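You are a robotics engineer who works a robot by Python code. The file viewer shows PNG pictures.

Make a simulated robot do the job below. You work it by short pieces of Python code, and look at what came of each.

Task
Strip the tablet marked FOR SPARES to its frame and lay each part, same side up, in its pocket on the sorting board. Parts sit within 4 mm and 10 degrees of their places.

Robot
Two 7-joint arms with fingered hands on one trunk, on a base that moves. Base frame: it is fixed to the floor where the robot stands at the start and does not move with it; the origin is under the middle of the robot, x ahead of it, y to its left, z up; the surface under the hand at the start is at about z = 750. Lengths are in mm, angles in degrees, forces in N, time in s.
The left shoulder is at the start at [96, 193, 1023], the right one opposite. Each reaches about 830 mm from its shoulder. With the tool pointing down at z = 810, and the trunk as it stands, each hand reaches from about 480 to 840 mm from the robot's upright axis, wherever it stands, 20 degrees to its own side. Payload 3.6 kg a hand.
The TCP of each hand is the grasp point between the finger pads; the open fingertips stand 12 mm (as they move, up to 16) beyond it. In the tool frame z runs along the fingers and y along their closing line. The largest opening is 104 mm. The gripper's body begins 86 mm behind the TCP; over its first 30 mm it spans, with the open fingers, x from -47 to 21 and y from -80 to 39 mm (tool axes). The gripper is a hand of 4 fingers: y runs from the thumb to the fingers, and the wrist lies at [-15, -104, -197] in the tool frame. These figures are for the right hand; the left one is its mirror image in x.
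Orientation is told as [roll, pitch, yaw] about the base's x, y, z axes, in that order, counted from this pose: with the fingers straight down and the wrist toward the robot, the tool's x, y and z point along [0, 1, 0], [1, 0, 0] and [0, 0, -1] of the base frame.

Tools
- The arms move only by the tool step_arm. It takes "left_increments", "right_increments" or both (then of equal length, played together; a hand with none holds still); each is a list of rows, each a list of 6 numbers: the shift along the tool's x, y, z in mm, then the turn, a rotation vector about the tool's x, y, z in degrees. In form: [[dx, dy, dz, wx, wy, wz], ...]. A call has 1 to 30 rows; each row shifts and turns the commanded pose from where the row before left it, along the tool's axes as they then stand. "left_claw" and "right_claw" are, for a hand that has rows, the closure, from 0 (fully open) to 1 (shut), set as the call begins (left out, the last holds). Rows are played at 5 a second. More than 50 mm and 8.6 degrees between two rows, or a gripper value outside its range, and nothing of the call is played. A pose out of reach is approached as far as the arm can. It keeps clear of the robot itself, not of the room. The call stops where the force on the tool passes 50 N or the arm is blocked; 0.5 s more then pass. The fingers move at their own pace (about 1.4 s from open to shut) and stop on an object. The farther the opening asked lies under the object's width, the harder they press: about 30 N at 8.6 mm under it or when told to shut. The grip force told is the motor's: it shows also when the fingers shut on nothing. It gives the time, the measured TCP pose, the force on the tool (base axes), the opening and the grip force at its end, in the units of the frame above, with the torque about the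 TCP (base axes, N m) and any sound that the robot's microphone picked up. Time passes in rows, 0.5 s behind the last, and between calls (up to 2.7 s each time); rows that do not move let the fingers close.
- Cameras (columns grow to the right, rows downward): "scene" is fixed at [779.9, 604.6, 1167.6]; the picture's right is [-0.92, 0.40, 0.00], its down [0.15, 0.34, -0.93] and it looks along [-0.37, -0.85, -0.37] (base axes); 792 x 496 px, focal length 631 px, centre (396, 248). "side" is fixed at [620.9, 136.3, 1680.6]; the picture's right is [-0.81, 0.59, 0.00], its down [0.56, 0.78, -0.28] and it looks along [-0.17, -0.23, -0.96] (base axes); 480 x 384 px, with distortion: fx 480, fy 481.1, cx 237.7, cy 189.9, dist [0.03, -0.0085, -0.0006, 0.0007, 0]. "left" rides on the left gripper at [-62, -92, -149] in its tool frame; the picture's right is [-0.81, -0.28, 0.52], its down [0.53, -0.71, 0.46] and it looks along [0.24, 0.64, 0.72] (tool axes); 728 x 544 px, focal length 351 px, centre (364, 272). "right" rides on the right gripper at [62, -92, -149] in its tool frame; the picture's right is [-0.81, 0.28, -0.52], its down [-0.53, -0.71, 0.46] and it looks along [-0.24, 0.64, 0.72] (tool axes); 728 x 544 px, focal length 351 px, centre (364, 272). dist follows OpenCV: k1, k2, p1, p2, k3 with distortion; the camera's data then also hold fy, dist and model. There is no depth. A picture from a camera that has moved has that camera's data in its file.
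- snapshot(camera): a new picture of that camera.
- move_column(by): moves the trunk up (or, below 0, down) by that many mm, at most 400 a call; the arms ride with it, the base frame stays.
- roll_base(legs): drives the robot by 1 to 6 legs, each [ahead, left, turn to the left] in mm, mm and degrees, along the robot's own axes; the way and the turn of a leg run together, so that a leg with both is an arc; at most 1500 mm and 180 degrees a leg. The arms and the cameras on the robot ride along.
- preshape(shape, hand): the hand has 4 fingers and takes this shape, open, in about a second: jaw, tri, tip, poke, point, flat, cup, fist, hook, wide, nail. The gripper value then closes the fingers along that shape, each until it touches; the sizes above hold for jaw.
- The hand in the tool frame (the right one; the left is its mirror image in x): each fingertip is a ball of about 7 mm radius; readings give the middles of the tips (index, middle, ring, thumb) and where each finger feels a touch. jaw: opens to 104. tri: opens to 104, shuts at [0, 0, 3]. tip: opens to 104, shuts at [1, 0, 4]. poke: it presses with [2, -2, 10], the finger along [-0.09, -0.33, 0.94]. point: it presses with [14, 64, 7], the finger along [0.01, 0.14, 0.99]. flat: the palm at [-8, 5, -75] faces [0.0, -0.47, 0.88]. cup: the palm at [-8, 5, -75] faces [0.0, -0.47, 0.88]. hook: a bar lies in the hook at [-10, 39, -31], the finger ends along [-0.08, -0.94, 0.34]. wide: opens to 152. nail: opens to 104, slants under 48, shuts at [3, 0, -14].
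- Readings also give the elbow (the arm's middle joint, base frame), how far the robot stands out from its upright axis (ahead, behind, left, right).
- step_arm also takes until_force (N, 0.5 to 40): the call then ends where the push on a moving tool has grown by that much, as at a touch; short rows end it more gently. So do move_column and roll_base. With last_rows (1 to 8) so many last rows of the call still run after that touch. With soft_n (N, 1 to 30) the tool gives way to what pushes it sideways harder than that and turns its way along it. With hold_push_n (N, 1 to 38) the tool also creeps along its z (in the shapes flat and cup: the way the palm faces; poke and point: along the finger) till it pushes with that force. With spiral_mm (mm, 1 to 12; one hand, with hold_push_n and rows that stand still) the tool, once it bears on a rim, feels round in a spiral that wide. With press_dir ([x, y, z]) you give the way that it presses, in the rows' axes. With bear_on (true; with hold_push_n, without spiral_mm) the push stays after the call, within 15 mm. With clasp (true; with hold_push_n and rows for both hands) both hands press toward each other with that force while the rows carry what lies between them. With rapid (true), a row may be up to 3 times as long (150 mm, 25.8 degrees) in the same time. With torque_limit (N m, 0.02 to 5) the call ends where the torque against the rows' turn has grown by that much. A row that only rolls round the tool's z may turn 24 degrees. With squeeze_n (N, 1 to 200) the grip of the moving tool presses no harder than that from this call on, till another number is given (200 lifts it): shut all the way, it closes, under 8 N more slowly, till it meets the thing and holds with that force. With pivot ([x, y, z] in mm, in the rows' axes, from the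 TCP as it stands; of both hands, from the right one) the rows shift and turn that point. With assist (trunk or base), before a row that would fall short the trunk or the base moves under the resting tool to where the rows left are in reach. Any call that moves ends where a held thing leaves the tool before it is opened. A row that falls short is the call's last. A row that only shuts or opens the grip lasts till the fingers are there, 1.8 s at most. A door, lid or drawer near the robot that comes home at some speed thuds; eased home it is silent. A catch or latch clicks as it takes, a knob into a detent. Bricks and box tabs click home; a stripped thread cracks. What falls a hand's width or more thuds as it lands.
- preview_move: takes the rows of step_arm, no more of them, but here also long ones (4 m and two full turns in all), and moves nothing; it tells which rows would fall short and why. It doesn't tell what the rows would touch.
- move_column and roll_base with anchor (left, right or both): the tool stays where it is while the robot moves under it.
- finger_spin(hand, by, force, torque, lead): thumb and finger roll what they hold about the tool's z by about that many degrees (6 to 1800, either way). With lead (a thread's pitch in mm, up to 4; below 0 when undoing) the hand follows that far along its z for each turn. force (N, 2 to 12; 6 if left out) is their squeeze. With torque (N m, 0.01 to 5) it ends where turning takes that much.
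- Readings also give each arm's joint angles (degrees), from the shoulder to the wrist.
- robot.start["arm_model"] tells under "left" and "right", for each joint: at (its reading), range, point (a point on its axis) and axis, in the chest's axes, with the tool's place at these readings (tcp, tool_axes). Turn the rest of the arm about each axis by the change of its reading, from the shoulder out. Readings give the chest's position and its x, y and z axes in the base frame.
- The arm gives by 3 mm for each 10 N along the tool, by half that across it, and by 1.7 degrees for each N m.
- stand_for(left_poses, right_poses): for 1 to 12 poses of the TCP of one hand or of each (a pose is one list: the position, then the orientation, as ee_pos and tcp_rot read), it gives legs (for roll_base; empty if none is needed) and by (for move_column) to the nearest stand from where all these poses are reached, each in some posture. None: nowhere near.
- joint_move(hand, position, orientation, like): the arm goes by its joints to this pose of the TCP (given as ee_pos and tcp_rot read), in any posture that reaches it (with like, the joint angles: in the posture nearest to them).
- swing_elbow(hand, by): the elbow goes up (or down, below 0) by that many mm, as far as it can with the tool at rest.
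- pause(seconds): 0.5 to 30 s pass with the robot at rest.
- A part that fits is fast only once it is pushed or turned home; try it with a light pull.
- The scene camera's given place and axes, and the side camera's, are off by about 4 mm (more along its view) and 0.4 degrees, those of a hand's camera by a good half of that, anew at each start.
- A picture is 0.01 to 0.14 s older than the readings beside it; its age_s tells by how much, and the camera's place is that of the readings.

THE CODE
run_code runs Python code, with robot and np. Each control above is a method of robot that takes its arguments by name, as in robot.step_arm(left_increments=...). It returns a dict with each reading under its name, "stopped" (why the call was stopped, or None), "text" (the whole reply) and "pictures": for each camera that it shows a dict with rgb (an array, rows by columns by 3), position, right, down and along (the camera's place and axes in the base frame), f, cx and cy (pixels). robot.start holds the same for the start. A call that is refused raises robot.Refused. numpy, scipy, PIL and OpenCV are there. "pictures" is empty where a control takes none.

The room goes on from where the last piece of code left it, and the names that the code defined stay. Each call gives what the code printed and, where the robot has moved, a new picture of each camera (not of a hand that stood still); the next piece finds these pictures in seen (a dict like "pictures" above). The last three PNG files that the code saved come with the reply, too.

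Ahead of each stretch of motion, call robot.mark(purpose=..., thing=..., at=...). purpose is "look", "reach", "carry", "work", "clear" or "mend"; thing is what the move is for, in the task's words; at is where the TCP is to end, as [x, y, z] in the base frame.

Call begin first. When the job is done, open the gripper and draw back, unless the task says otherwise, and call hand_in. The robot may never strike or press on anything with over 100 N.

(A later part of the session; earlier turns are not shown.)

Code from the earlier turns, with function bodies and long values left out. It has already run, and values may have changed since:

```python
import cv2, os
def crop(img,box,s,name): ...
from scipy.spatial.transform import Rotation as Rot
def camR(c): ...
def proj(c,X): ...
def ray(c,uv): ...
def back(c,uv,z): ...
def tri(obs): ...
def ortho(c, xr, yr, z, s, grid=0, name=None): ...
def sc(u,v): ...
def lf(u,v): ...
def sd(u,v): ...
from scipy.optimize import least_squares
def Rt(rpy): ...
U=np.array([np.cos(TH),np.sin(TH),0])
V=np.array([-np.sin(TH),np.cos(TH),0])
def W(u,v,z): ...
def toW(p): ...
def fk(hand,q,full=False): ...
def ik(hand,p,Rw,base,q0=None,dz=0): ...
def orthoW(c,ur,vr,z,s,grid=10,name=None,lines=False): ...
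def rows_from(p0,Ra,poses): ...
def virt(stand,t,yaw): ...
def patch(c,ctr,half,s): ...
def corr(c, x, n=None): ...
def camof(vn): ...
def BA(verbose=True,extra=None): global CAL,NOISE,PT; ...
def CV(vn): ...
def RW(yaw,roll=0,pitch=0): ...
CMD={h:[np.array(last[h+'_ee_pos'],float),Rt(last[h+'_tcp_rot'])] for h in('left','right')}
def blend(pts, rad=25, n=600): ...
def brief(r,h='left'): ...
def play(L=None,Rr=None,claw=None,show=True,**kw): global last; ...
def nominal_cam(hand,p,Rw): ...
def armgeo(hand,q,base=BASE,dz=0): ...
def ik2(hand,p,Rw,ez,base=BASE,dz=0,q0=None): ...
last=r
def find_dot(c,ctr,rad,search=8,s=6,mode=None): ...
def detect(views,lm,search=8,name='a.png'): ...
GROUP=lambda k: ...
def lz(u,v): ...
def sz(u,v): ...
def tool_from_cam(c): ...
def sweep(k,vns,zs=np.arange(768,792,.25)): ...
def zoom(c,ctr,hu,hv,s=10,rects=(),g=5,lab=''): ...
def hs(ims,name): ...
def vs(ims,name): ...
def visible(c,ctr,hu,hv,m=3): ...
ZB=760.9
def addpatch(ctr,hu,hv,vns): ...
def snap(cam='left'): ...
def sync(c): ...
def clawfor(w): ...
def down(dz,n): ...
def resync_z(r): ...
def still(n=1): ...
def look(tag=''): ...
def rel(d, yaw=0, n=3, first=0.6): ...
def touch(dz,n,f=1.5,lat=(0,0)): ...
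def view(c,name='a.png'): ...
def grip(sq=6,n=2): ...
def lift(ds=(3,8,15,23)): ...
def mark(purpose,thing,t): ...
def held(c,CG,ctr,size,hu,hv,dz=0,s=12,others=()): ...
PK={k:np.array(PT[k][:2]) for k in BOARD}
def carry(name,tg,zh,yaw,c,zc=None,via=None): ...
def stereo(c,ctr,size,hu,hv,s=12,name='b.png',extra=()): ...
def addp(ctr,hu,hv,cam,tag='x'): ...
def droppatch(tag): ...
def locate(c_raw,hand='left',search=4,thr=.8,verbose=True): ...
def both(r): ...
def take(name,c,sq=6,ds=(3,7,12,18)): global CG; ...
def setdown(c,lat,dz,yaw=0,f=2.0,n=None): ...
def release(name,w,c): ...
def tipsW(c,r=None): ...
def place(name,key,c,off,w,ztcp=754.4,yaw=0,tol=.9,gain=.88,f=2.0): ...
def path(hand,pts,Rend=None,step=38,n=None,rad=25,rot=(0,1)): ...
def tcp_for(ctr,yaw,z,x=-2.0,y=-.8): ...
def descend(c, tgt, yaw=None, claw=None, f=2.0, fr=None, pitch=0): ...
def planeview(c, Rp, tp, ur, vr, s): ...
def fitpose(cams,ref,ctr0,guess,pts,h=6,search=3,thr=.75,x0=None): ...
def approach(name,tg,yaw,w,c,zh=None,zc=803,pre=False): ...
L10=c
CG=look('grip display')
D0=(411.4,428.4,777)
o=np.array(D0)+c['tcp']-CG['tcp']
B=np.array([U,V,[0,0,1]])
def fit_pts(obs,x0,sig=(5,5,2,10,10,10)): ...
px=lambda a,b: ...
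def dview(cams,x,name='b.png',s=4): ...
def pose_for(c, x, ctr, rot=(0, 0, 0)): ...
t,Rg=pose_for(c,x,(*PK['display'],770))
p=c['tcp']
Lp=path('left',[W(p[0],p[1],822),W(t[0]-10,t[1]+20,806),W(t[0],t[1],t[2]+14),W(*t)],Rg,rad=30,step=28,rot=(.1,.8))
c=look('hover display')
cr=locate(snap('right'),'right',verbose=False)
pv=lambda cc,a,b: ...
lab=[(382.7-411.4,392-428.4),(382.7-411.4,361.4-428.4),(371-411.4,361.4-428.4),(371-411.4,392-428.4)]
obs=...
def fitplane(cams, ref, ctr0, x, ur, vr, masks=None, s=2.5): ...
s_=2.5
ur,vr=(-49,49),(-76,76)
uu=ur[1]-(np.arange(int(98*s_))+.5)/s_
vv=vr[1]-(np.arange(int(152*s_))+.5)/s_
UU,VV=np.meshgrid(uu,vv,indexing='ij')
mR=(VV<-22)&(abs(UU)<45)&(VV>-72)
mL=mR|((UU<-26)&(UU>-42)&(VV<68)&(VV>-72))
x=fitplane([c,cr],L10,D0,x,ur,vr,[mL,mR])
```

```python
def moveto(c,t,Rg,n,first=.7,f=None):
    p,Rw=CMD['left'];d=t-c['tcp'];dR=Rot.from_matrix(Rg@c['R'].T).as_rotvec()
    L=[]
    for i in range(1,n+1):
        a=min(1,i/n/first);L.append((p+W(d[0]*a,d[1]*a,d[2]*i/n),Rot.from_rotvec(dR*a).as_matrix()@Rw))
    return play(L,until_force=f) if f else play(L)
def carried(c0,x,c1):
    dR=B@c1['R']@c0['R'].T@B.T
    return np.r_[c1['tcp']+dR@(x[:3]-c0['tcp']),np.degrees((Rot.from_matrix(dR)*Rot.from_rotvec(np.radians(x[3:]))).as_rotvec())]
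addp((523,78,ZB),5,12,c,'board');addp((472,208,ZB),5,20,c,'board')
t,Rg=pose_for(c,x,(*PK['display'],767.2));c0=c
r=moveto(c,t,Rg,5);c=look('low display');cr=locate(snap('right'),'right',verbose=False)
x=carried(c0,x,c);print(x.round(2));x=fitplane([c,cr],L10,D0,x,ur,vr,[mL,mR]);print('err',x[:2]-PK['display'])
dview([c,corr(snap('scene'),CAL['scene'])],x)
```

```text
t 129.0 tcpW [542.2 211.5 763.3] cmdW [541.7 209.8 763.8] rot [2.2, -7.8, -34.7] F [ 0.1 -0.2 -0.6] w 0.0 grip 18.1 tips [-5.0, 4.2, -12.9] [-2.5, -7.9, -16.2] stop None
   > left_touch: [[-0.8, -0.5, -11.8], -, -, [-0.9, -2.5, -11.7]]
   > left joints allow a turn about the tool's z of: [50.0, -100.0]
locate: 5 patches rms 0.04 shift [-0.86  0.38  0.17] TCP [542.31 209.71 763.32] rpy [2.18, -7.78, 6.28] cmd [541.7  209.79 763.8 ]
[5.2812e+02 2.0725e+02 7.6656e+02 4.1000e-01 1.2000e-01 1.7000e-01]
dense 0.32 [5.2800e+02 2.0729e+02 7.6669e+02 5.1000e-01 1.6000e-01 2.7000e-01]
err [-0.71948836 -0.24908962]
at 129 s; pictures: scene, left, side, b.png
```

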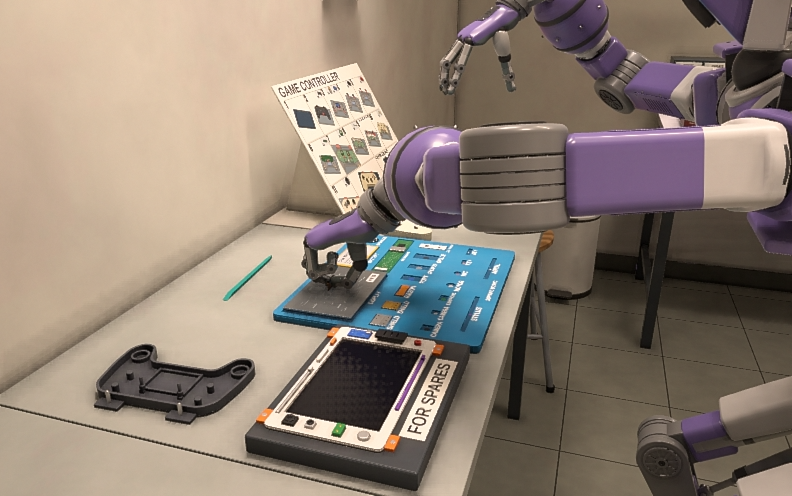

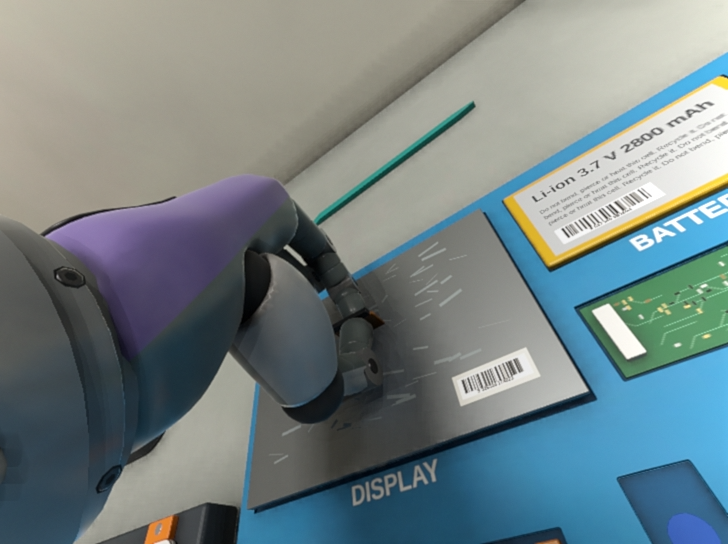

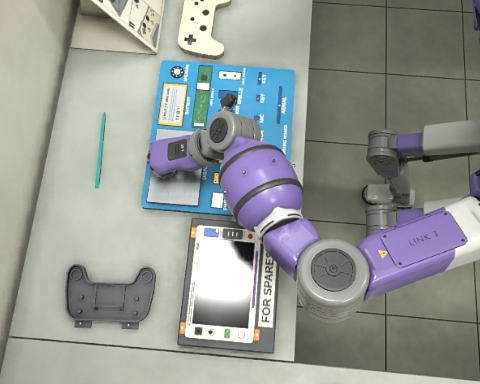

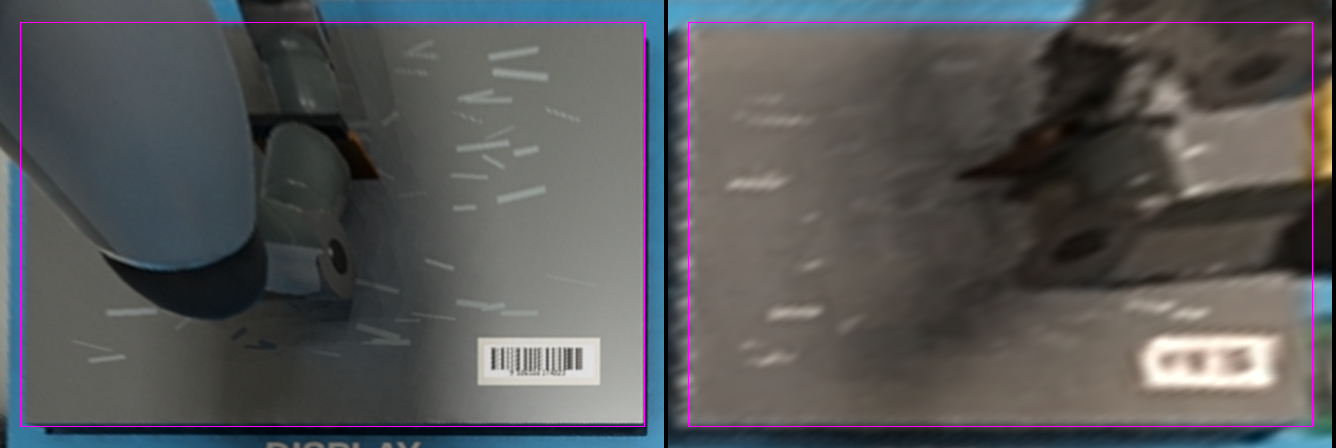

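```python
c0=c
c=setdown(c,(.6,.2),6.8,-.2,2.5);cr=locate(snap('right'),'right',verbose=False)
x=carried(c0,x,c);print(x.round(2));x=fitplane([c,cr],L10,D0,x,ur,vr,[mL,mR]);print('err',x[:2]-PK['display'])
hs([zoom(cc,(*PK['display'],ZB),58,88,3.7,[(*PK['display'],103.4,158.4)]) for cc in (c,corr(snap('scene'),CAL['scene']))],'b.png');
```

```text
t 131.6 tcpW [542.6 210.2 758.8] cmdW [542.3 210.  757. ] rot [2.2, -7.8, -34.7] F [0.  0.  0.3] w 0.0 grip 18.4 tips [-4.7, 4.0, -13.4] [-2.5, -7.9, -16.2] stop stopped in row 9 (left hand): the force on the tool changed by as much as was asked; the commanded pose now lies on the row's line, as far along as the tool got
   > left_touch: [[-2.2, -0.9, -10.8], -, -, [-1.3, -3.7, -11.4]]
   > left joints allow a turn about the tool's z of: [50.0, -100.0]
   > stopped in row 9 (left hand): the force on the tool changed by as much as was asked; the commanded pose now lies on the row's line, as far along as the tool got
locate: 5 patches rms 0.05 shift [ 0.9   0.78 -0.11] TCP [543.23 210.06 758.79] rpy [2.12, -7.79, 6.22] cmd [542.3  209.99 757.  ]
[5.2892e+02 2.0766e+02 7.6217e+02 4.5000e-01 1.5000e-01 2.0000e-01]
dense 0.307 [ 5.2895e+02  2.0745e+02  7.6185e+02  0.0000e+00 -7.0000e-02 -9.0000e-02]
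err [ 0.22549674 -0.08540309]
at 132 s; pictures: scene, left, side, b.png
```

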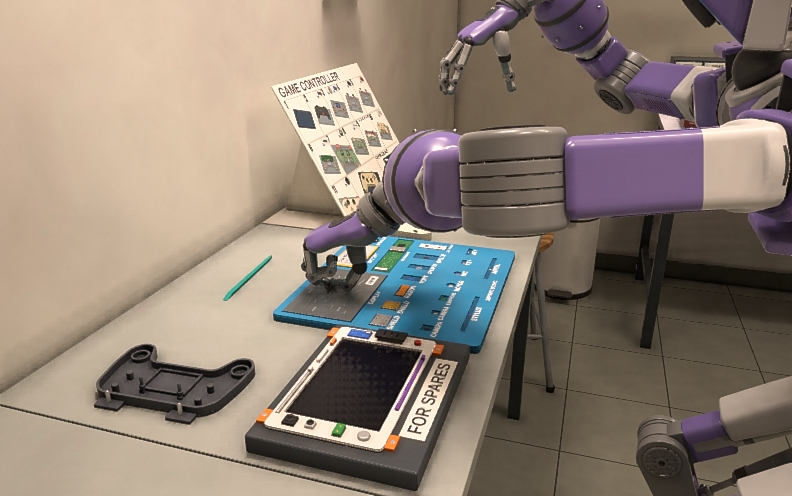

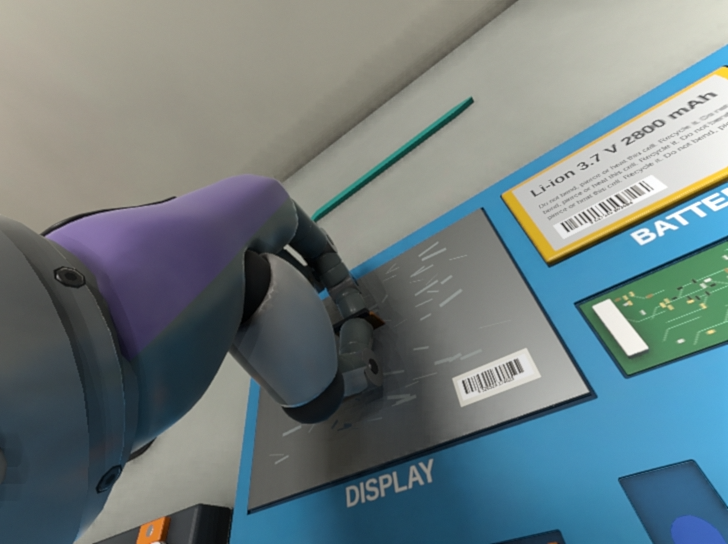

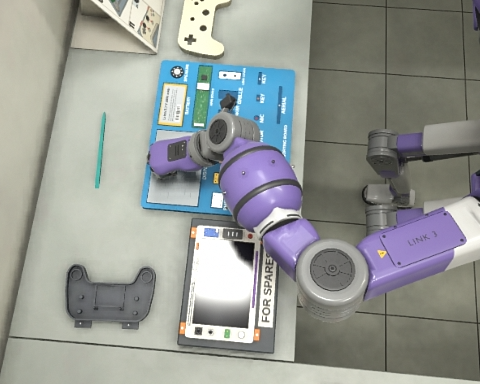

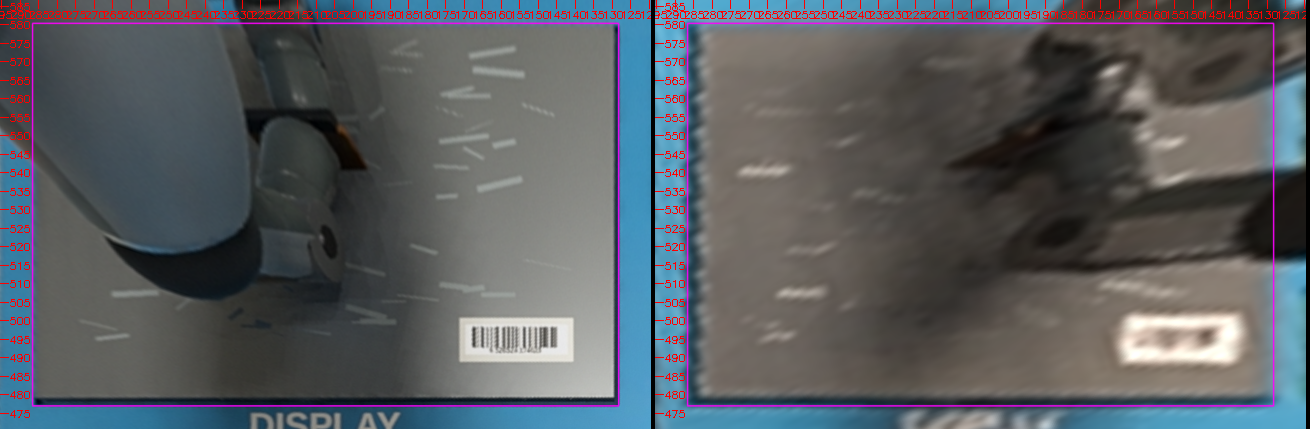

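```python
mark('clear','display',c['tcp']);play(still(1),claw=clawfor(10));c=look('open')
addp((376.9,269.5,758.2),4.5,4.5,CV('left1'),'camdot')
# close-up patches that stay: the clamp, the label's letters and the frame's corner
for v in (392,412,432): addp((335.5,v,771.4),5,9,L10,'label') if visible(L10,(335.5,v,771.4),5,9) else None
addp((343.8,340.3,775.3),4,8,L10,'clamp');addp((479.8,340.4,775.3),4,8,L10,'clamp')
addp((370.4,338.6,779.8),5.5,5.5,L10,'mic');addp((444.5,338.6,777.6),8,6,L10,'port')
sync(c);p=c['tcp'];tg=(355.6,416,769.9);mark('reach','stylus',tg)
Lp=path('left',[W(p[0],p[1],800),W(tg[0]+5,tg[1]-12,803),W(tg[0],tg[1],788),W(tg[0],tg[1],781)],RW(0),rad=18,rot=(.15,.9))
print(robot.preview_move(left_increments=rows_from(*CMD['left'],Lp))['text'].split('\n')[0])
r=play(Lp);print(r['left_joint angles']);c=look('hover stylus');view(c);print(tipsW(c))
```

```text
t 133.1 tcpW [542.6 210.2 758.7] cmdW [542.3 210.  757. ] rot [2.2, -7.8, -34.7] F [-0.3  0.7 -0.3] w 11.6 grip 0.1 tips [-3.8, 12.8, -13.9] [-1.4, -13.1, -15.5] stop None
   > left_mean force: [-0.03, 0.02, 0.03]
   > left joints allow a turn about the tool's z of: [50.0, -100.0]
locate: 5 patches rms 0.05 shift [ 0.92  0.85 -0.11] TCP [543.28 210.06 758.67] rpy [2.12, -7.78, 6.23] cmd [542.3  209.99 757.  ]
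every row is in reach
t 136.0 tcpW [354.9 417.7 780.7] cmdW [355.6 416.  781. ] rot [-0.1, 0.2, -41.0] F [1.  1.1 0.5] w 11.6 grip 0.1 tips [-3.8, 12.8, -13.9] [-1.4, -13.1, -15.5] stop None
   > left joints allow a turn about the tool's z of: [210.0, -120.0]
[132.3, 87.6, -105.5, 129.6, 54.9, -57.0, 53.4]
locate: 20 patches rms 0.18 shift [-1.4   1.6  -0.61] TCP [354.89 416.45 780.9 ] rpy [-0.24, 0.15, -0.01] cmd [355.6 416.  781. ]
[array([367.7, 412.7, 794.8]), array([341.8, 415.1, 796.4])]
at 136 s; pictures: scene, left, side, a.png
```

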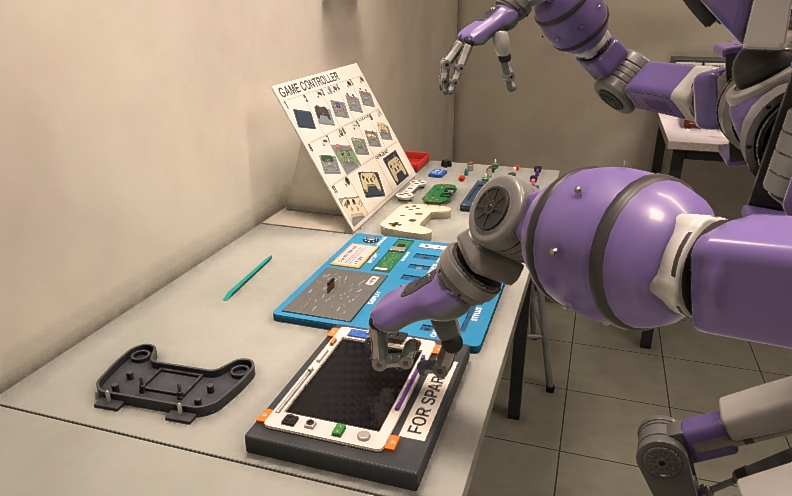

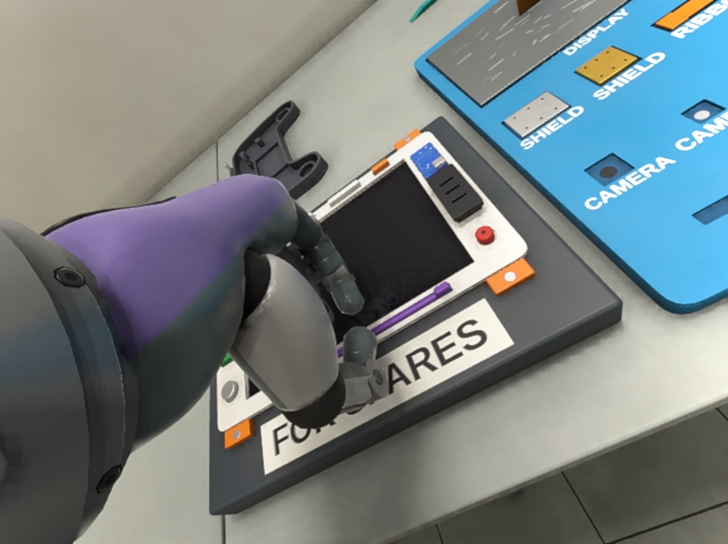

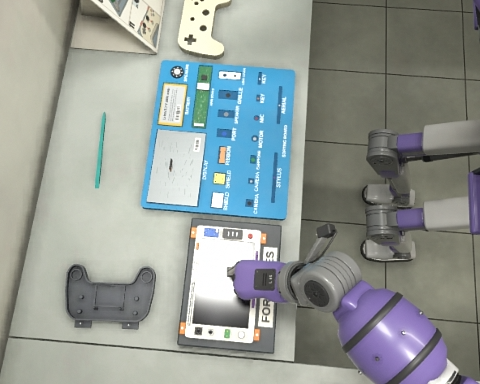

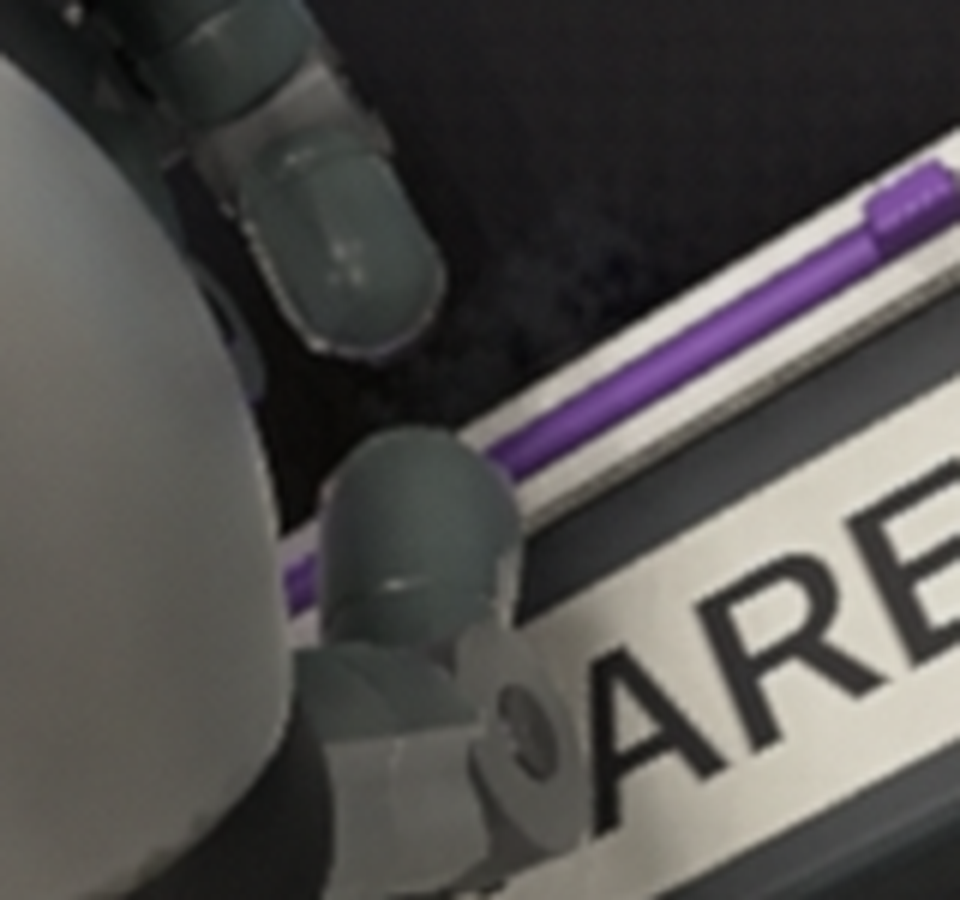

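```python
L11=c
r=descend(c,(355.4,416.3,769.9),0,claw=clawfor(6.5));c=look('at stylus');view(c);print(tipsW(c))
```

```text
t 137.7 tcpW [354.9 416.6 769.9] cmdW [355.9 416.  769.9] rot [-0.1, 0.2, -41.0] F [ 0.5 -0.4  0.8] w 6.7 grip 0.1 tips [-2.9, 9.4, -13.9] [-3.2, -10.9, -14.7] stop None
   > left joints allow a turn about the tool's z of: [210.0, -120.0]
locate: 17 patches rms 0.21 shift [-0.46  1.64 -1.22] TCP [355.06 415.82 769.42] rpy [-0.19, 0.16, 0.03] cmd [355.9  415.98 769.94]
[array([364.5, 413. , 783.3]), array([344.2, 412.7, 784.2])]
at 138 s; pictures: scene, left, side, a.png
```

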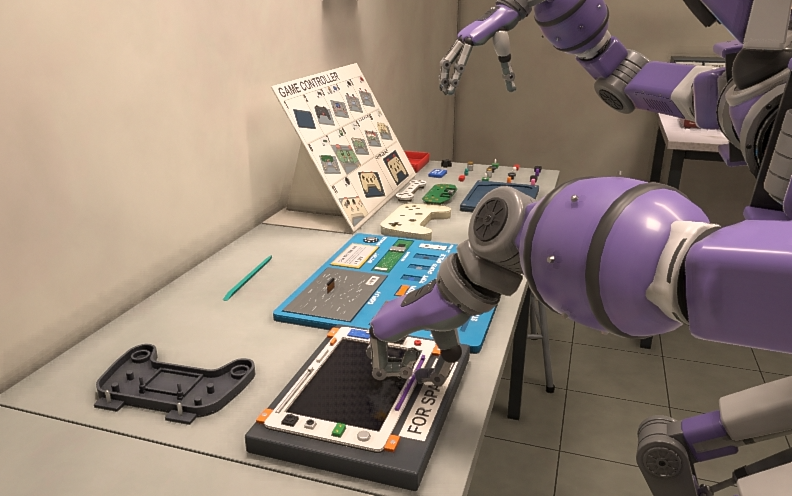

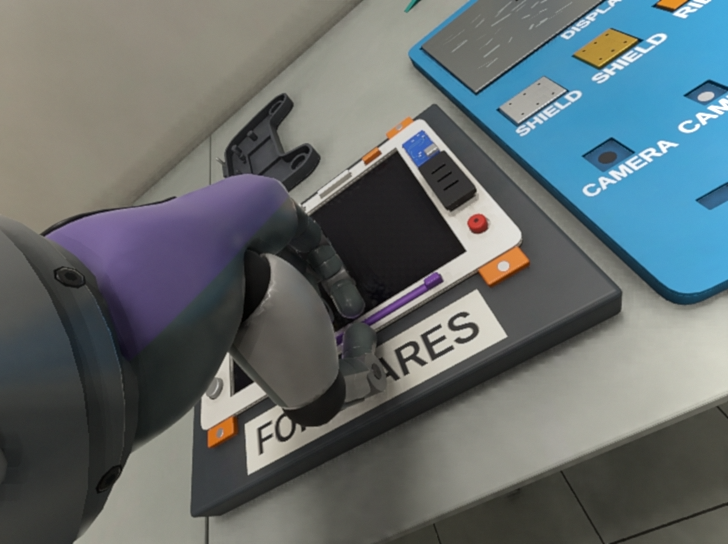

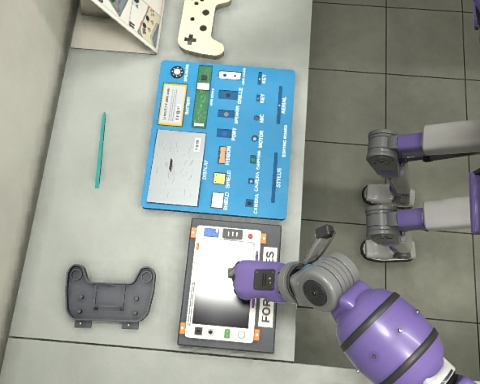

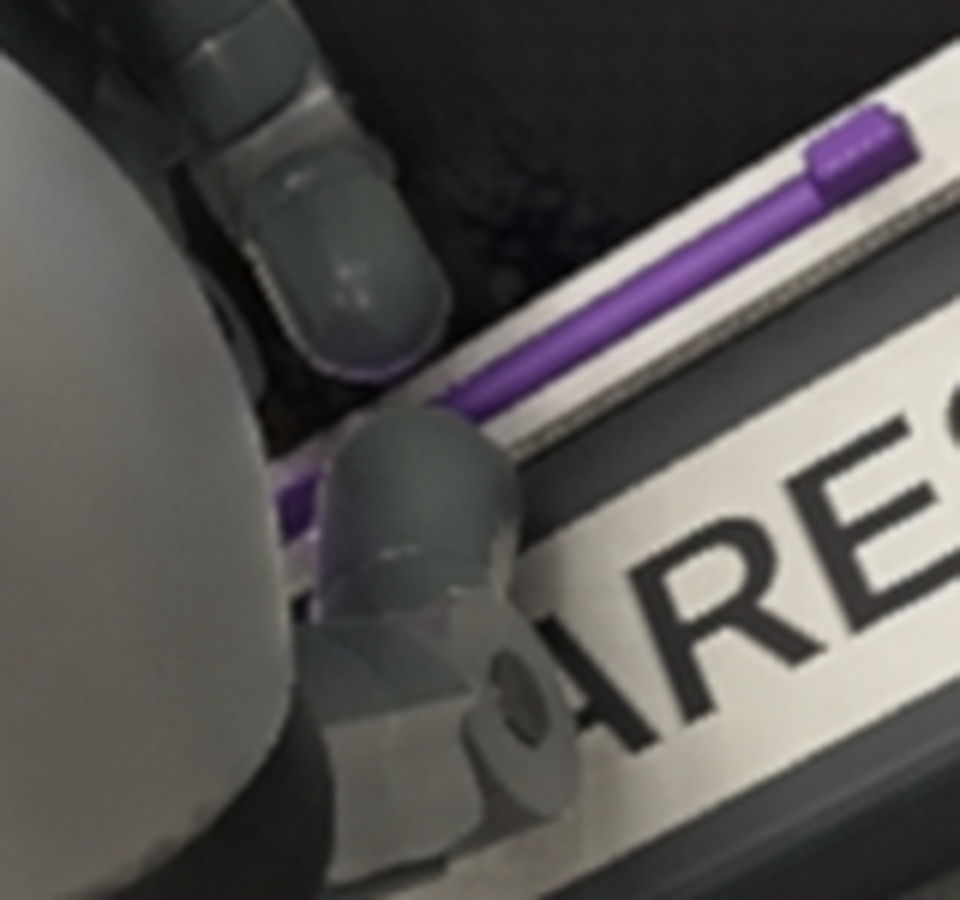

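```python
c=take('stylus',c,sq=6,ds=(1.5,3.5,6,9));view(c)
o=np.array((354.4,418.4,777.8))+c['tcp']-CG['tcp'];print(o)
vs([zoom(x_,o,12,60,9,[(o[0],o[1],4.2,104)]) for x_ in (c,corr(snap('scene'),CAL['scene']))],'b.png');
```

```text
t 138.8 tcpW [354.9 416.5 770.2] cmdW [355.9 416.  769.9] rot [-0.1, 0.2, -41.0] F [1.4 0.8 1. ] w 1.0 grip 6.0 tips [-4.6, 6.5, -13.9] [-3.0, -7.2, -15.3] stop None
   > left_mean force: [0.6, -0.38, 1.14]
   > left_touch: [[-0.4, 2.7, -7.4], -, -, [1.1, -1.0, -7.7]]
   > left joints allow a turn about the tool's z of: [210.0, -120.0]
locate: 16 patches rms 0.19 shift [-0.38  1.65 -1.32] TCP [355.04 415.73 769.69] rpy [-0.2, 0.17, 0.03] cmd [355.9  415.98 769.94]
t 140.0 tcpW [356.3 416.1 779.4] cmdW [355.9 416.  778.9] rot [-0.1, 0.1, -41.0] F [ 1.3 -0.2  0. ] w 0.7 grip 5.6 tips [-4.6, 6.5, -13.9] [-3.0, -7.2, -15.3] stop None
   > left_touch: [[-0.4, 1.8, -8.2], -, -, [-0.3, -2.0, -8.3]]
   > left joints allow a turn about the tool's z of: [210.0, -120.0]
locate: 19 patches rms 0.19 shift [-0.88  0.86 -1.24] TCP [356.13 415.89 778.56] rpy [-0.19, 0.12, 0.0] cmd [355.9  415.98 778.94]
[355.48997276 418.55601944 786.67764974]
at 140 s; pictures: scene, left, side, a.png, b.png
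```

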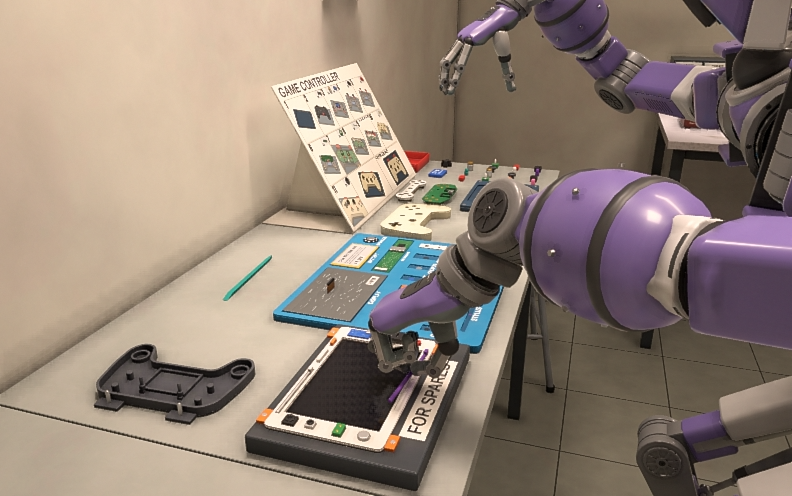

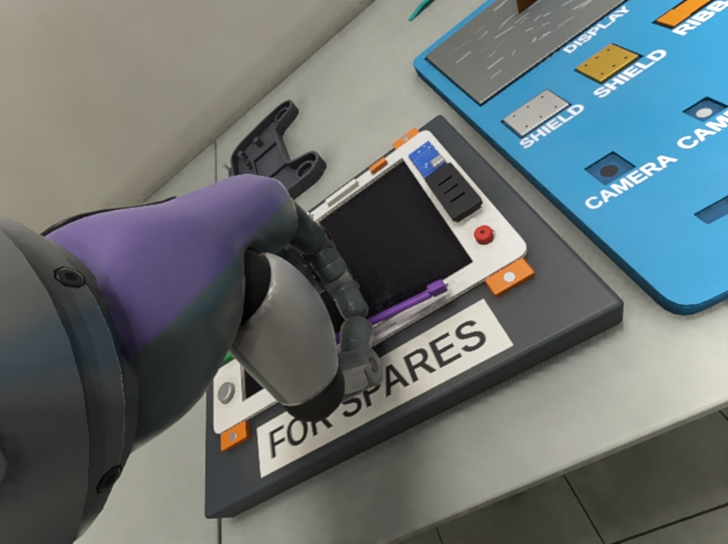

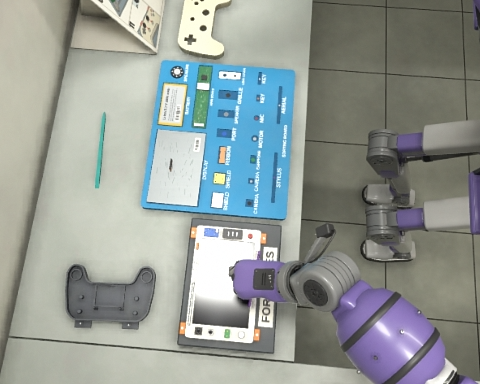

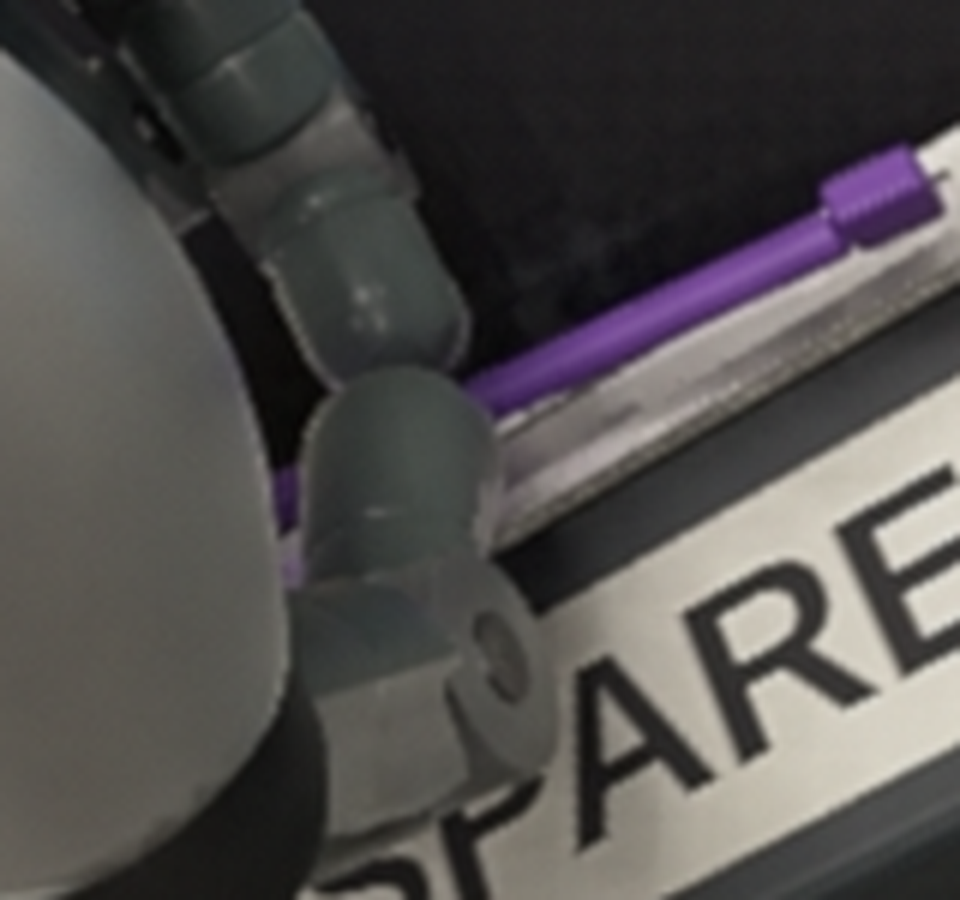

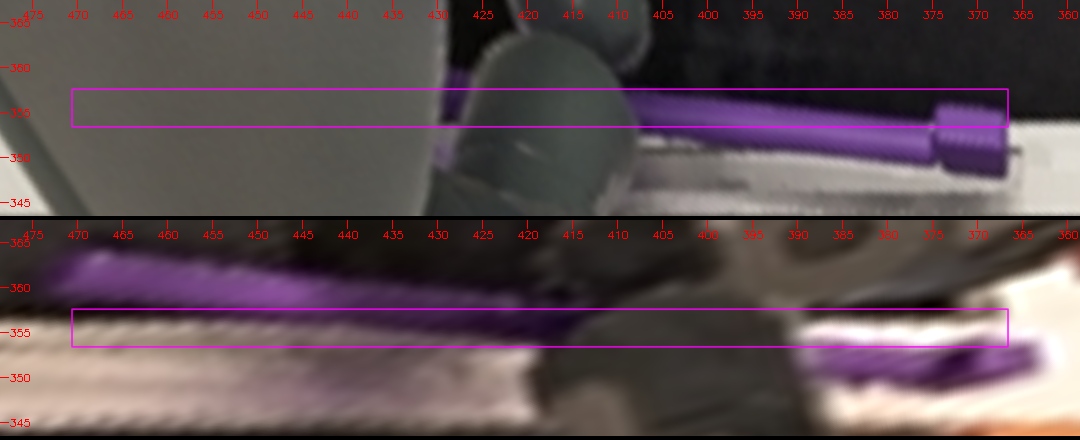

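```python
PK['stylus']=np.array([331.0,211.5])
off=np.array([-.1,2.7,8.1]);tg=PK['stylus']-off[:2]
print(robot.preview_move(left_increments=rows_from(*CMD['left'],[(W(*tg,790),RW(6)),(W(*tg,754),RW(6))]))['text'].split('\n')[0])
p=c['tcp']
c=carry('stylus',tg,760,6,c,via=[W(p[0],p[1]-4,800),W(tg[0],tg[1]+20,792),W(*tg,771)]);print(last['left_joint angles'])
def three(c,ctr,size,hu,hv,s,name='b.png'):
    cr=locate(snap('right'),'right',verbose=False);cams=[c,cr,corr(snap('scene'),CAL['scene']),corr(snap('side'),CAL['side'])]
    print('slopes',[((np.array(ctr[:2])-toW(x_['position'])[:2])/(x_['position'][2]-ctr[2])).round(2).tolist() for x_ in cams],np.round(ctr,2))
    ims=[zoom(x_,ctr,hu,hv,s,[(ctr[0],ctr[1],*size)],lab=n) for x_,n in zip(cams,('left','right','scene','side'))]
    vs(ims,name) if hv*s*2>660 else vs([hs(ims[:2],None),hs(ims[2:],None)],name);return cr
cr=three(c,c['tcp']+off,(4.2,104),11,60,10);view(c)
```

```text
every row is in reach
t 142.5 tcpW [329.5 210.1 758.8] cmdW [331.1 208.8 760. ] rot [0.2, -0.1, -35.2] F [ 0.7  0.4 -0.3] w 0.7 grip 6.3 tips [-4.6, 6.5, -13.9] [-3.0, -7.2, -15.3] stop None
   > left_touch: [[-0.1, 1.9, -8.3], -, -, [-0.2, -2.2, -8.3]]
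   > left joints allow a turn about the tool's z of: [260.0, -70.0]
locate: 25 patches rms 0.12 shift [-0.96  0.93  0.02] TCP [329.92 208.67 759.38] rpy [0.03, -0.07, 5.62] cmd [331.1 208.8 760. ]
[126.8, 45.5, -106.9, 138.4, 41.0, -87.3, 104.7]
slopes [[0.63, 0.52], [0.1, 0.93], [0.34, -1.9], [-0.05, -0.33]] [329.82 211.37 767.48]
at 143 s; pictures: scene, left, side, b.png, a.png
```

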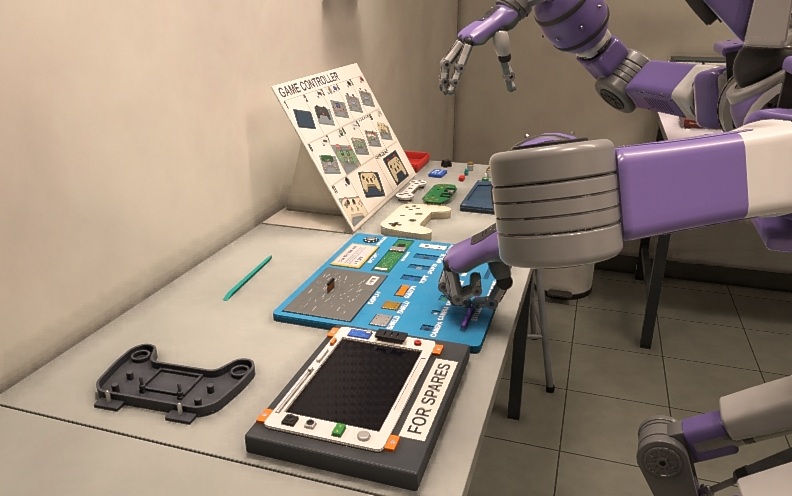

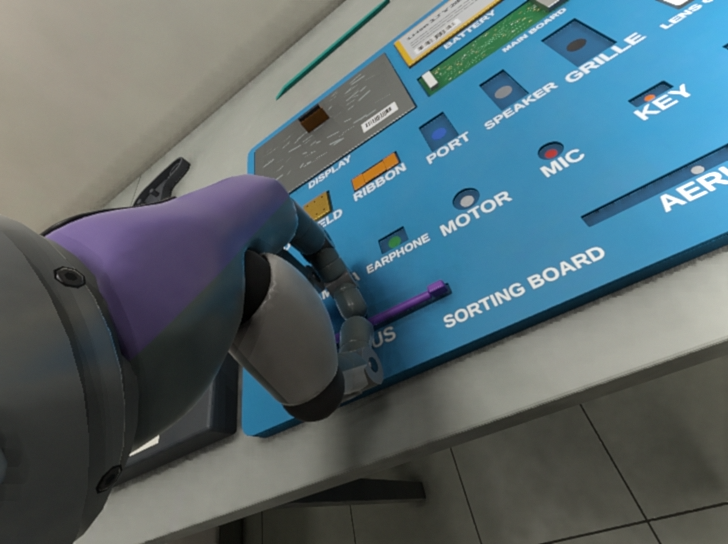

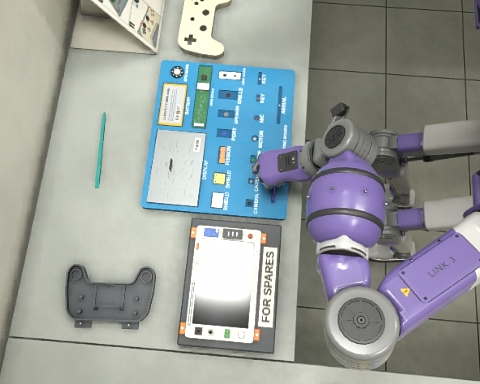

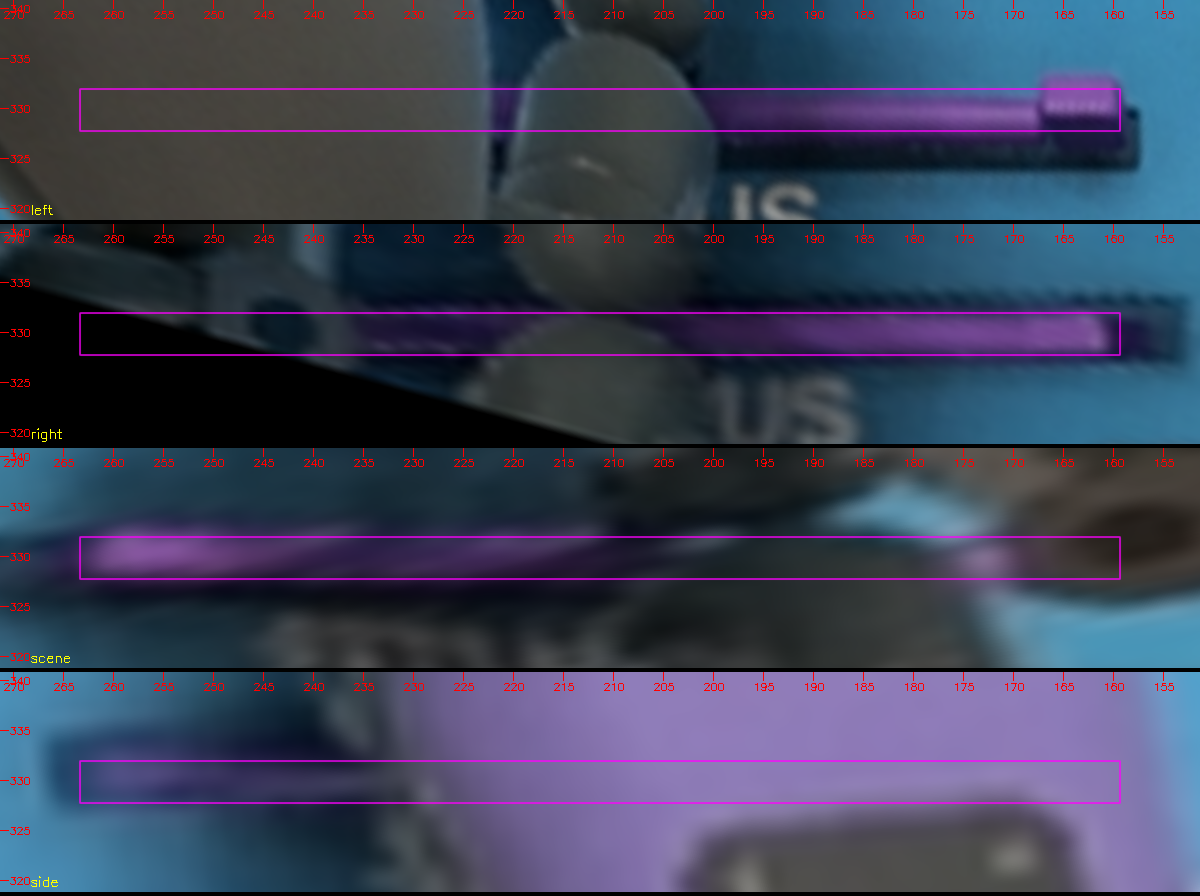

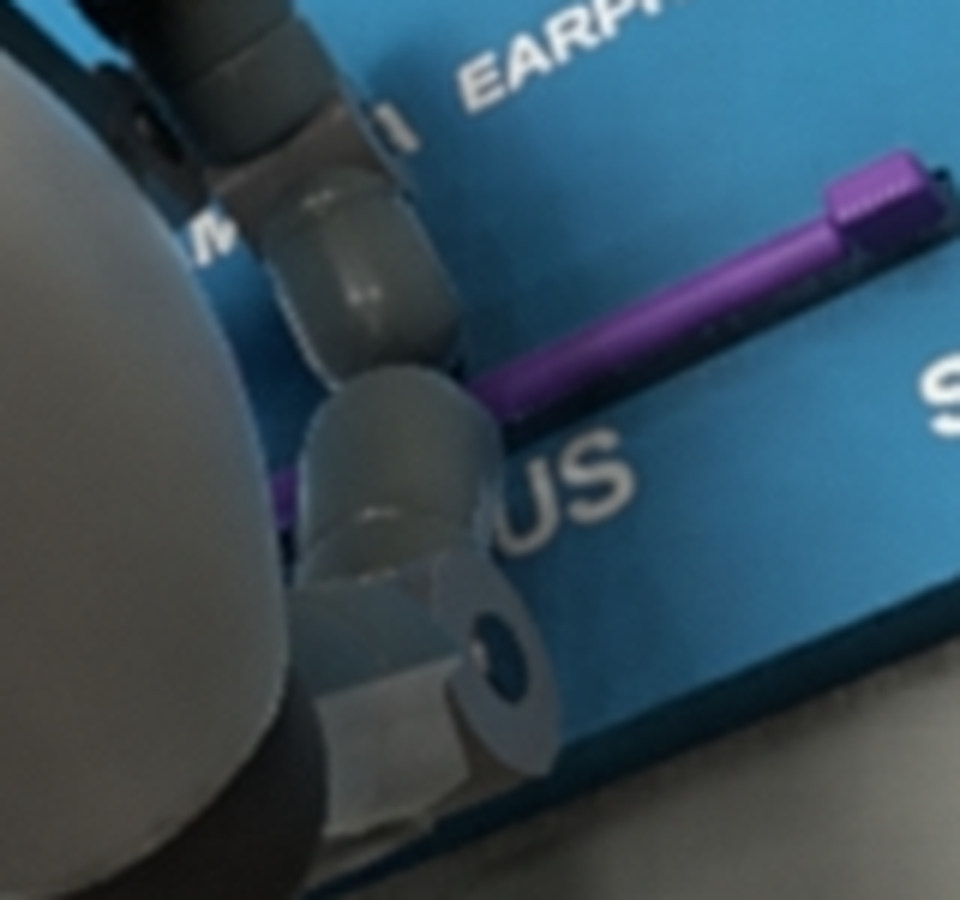

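```python
mark('carry','stylus',(331,208.8,754.4))
c=place('stylus','stylus',c,np.array(off),5.0,ztcp=754.4,yaw=.6)
cr=three(c,(331,211.5,760.5),(6.8,106.4),12,62,9)
view(c)
```

```text
t 144.2 tcpW [330.3 210.2 754. ] cmdW [332.1 208.9 754.6] rot [0.1, -0.1, -34.6] F [0.4 0.3 1.6] w 0.7 grip 5.9 tips [-4.6, 6.5, -13.9] [-3.0, -7.2, -15.3] stop None
   > left_touch: [[-2.1, 3.9, -7.5], -, -, [1.2, -2.1, -8.3]]
   > left joints allow a turn about the tool's z of: [70.0, -70.0]
locate: 22 patches rms 0.11 shift [-1.09  1.99  0.23] TCP [331.17 209.13 754.14] rpy [0.0, -0.19, 6.39] cmd [332.14 208.91 754.62]
err [0.07 0.33]
t 145.3 tcpW [330.1 210.3 753.9] cmdW [332.1 208.9 754.6] rot [0.1, -0.1, -34.6] F [-1.8  0.3  1.7] w 4.0 grip 0.0 tips [-3.9, 9.1, -14.2] [-3.6, -9.1, -15.5] stop None
   > left_mean force: [-0.07, 0.01, 0.87]
   > left_touch: [[-7.2, 12.3, -6.7], -, -, -]
   > left joints allow a turn about the tool's z of: [70.0, -70.0]
locate: 22 patches rms 0.12 shift [-1.11  2.06  0.15] TCP [330.97 209.22 753.93] rpy [0.0, -0.18, 6.4] cmd [332.14 208.91 754.62]
slopes [[0.62, 0.52], [0.1, 0.92], [0.34, -1.87], [-0.05, -0.33]] [331.  211.5 760.5]
at 145 s; pictures: scene, left, side, b.png, a.png
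```

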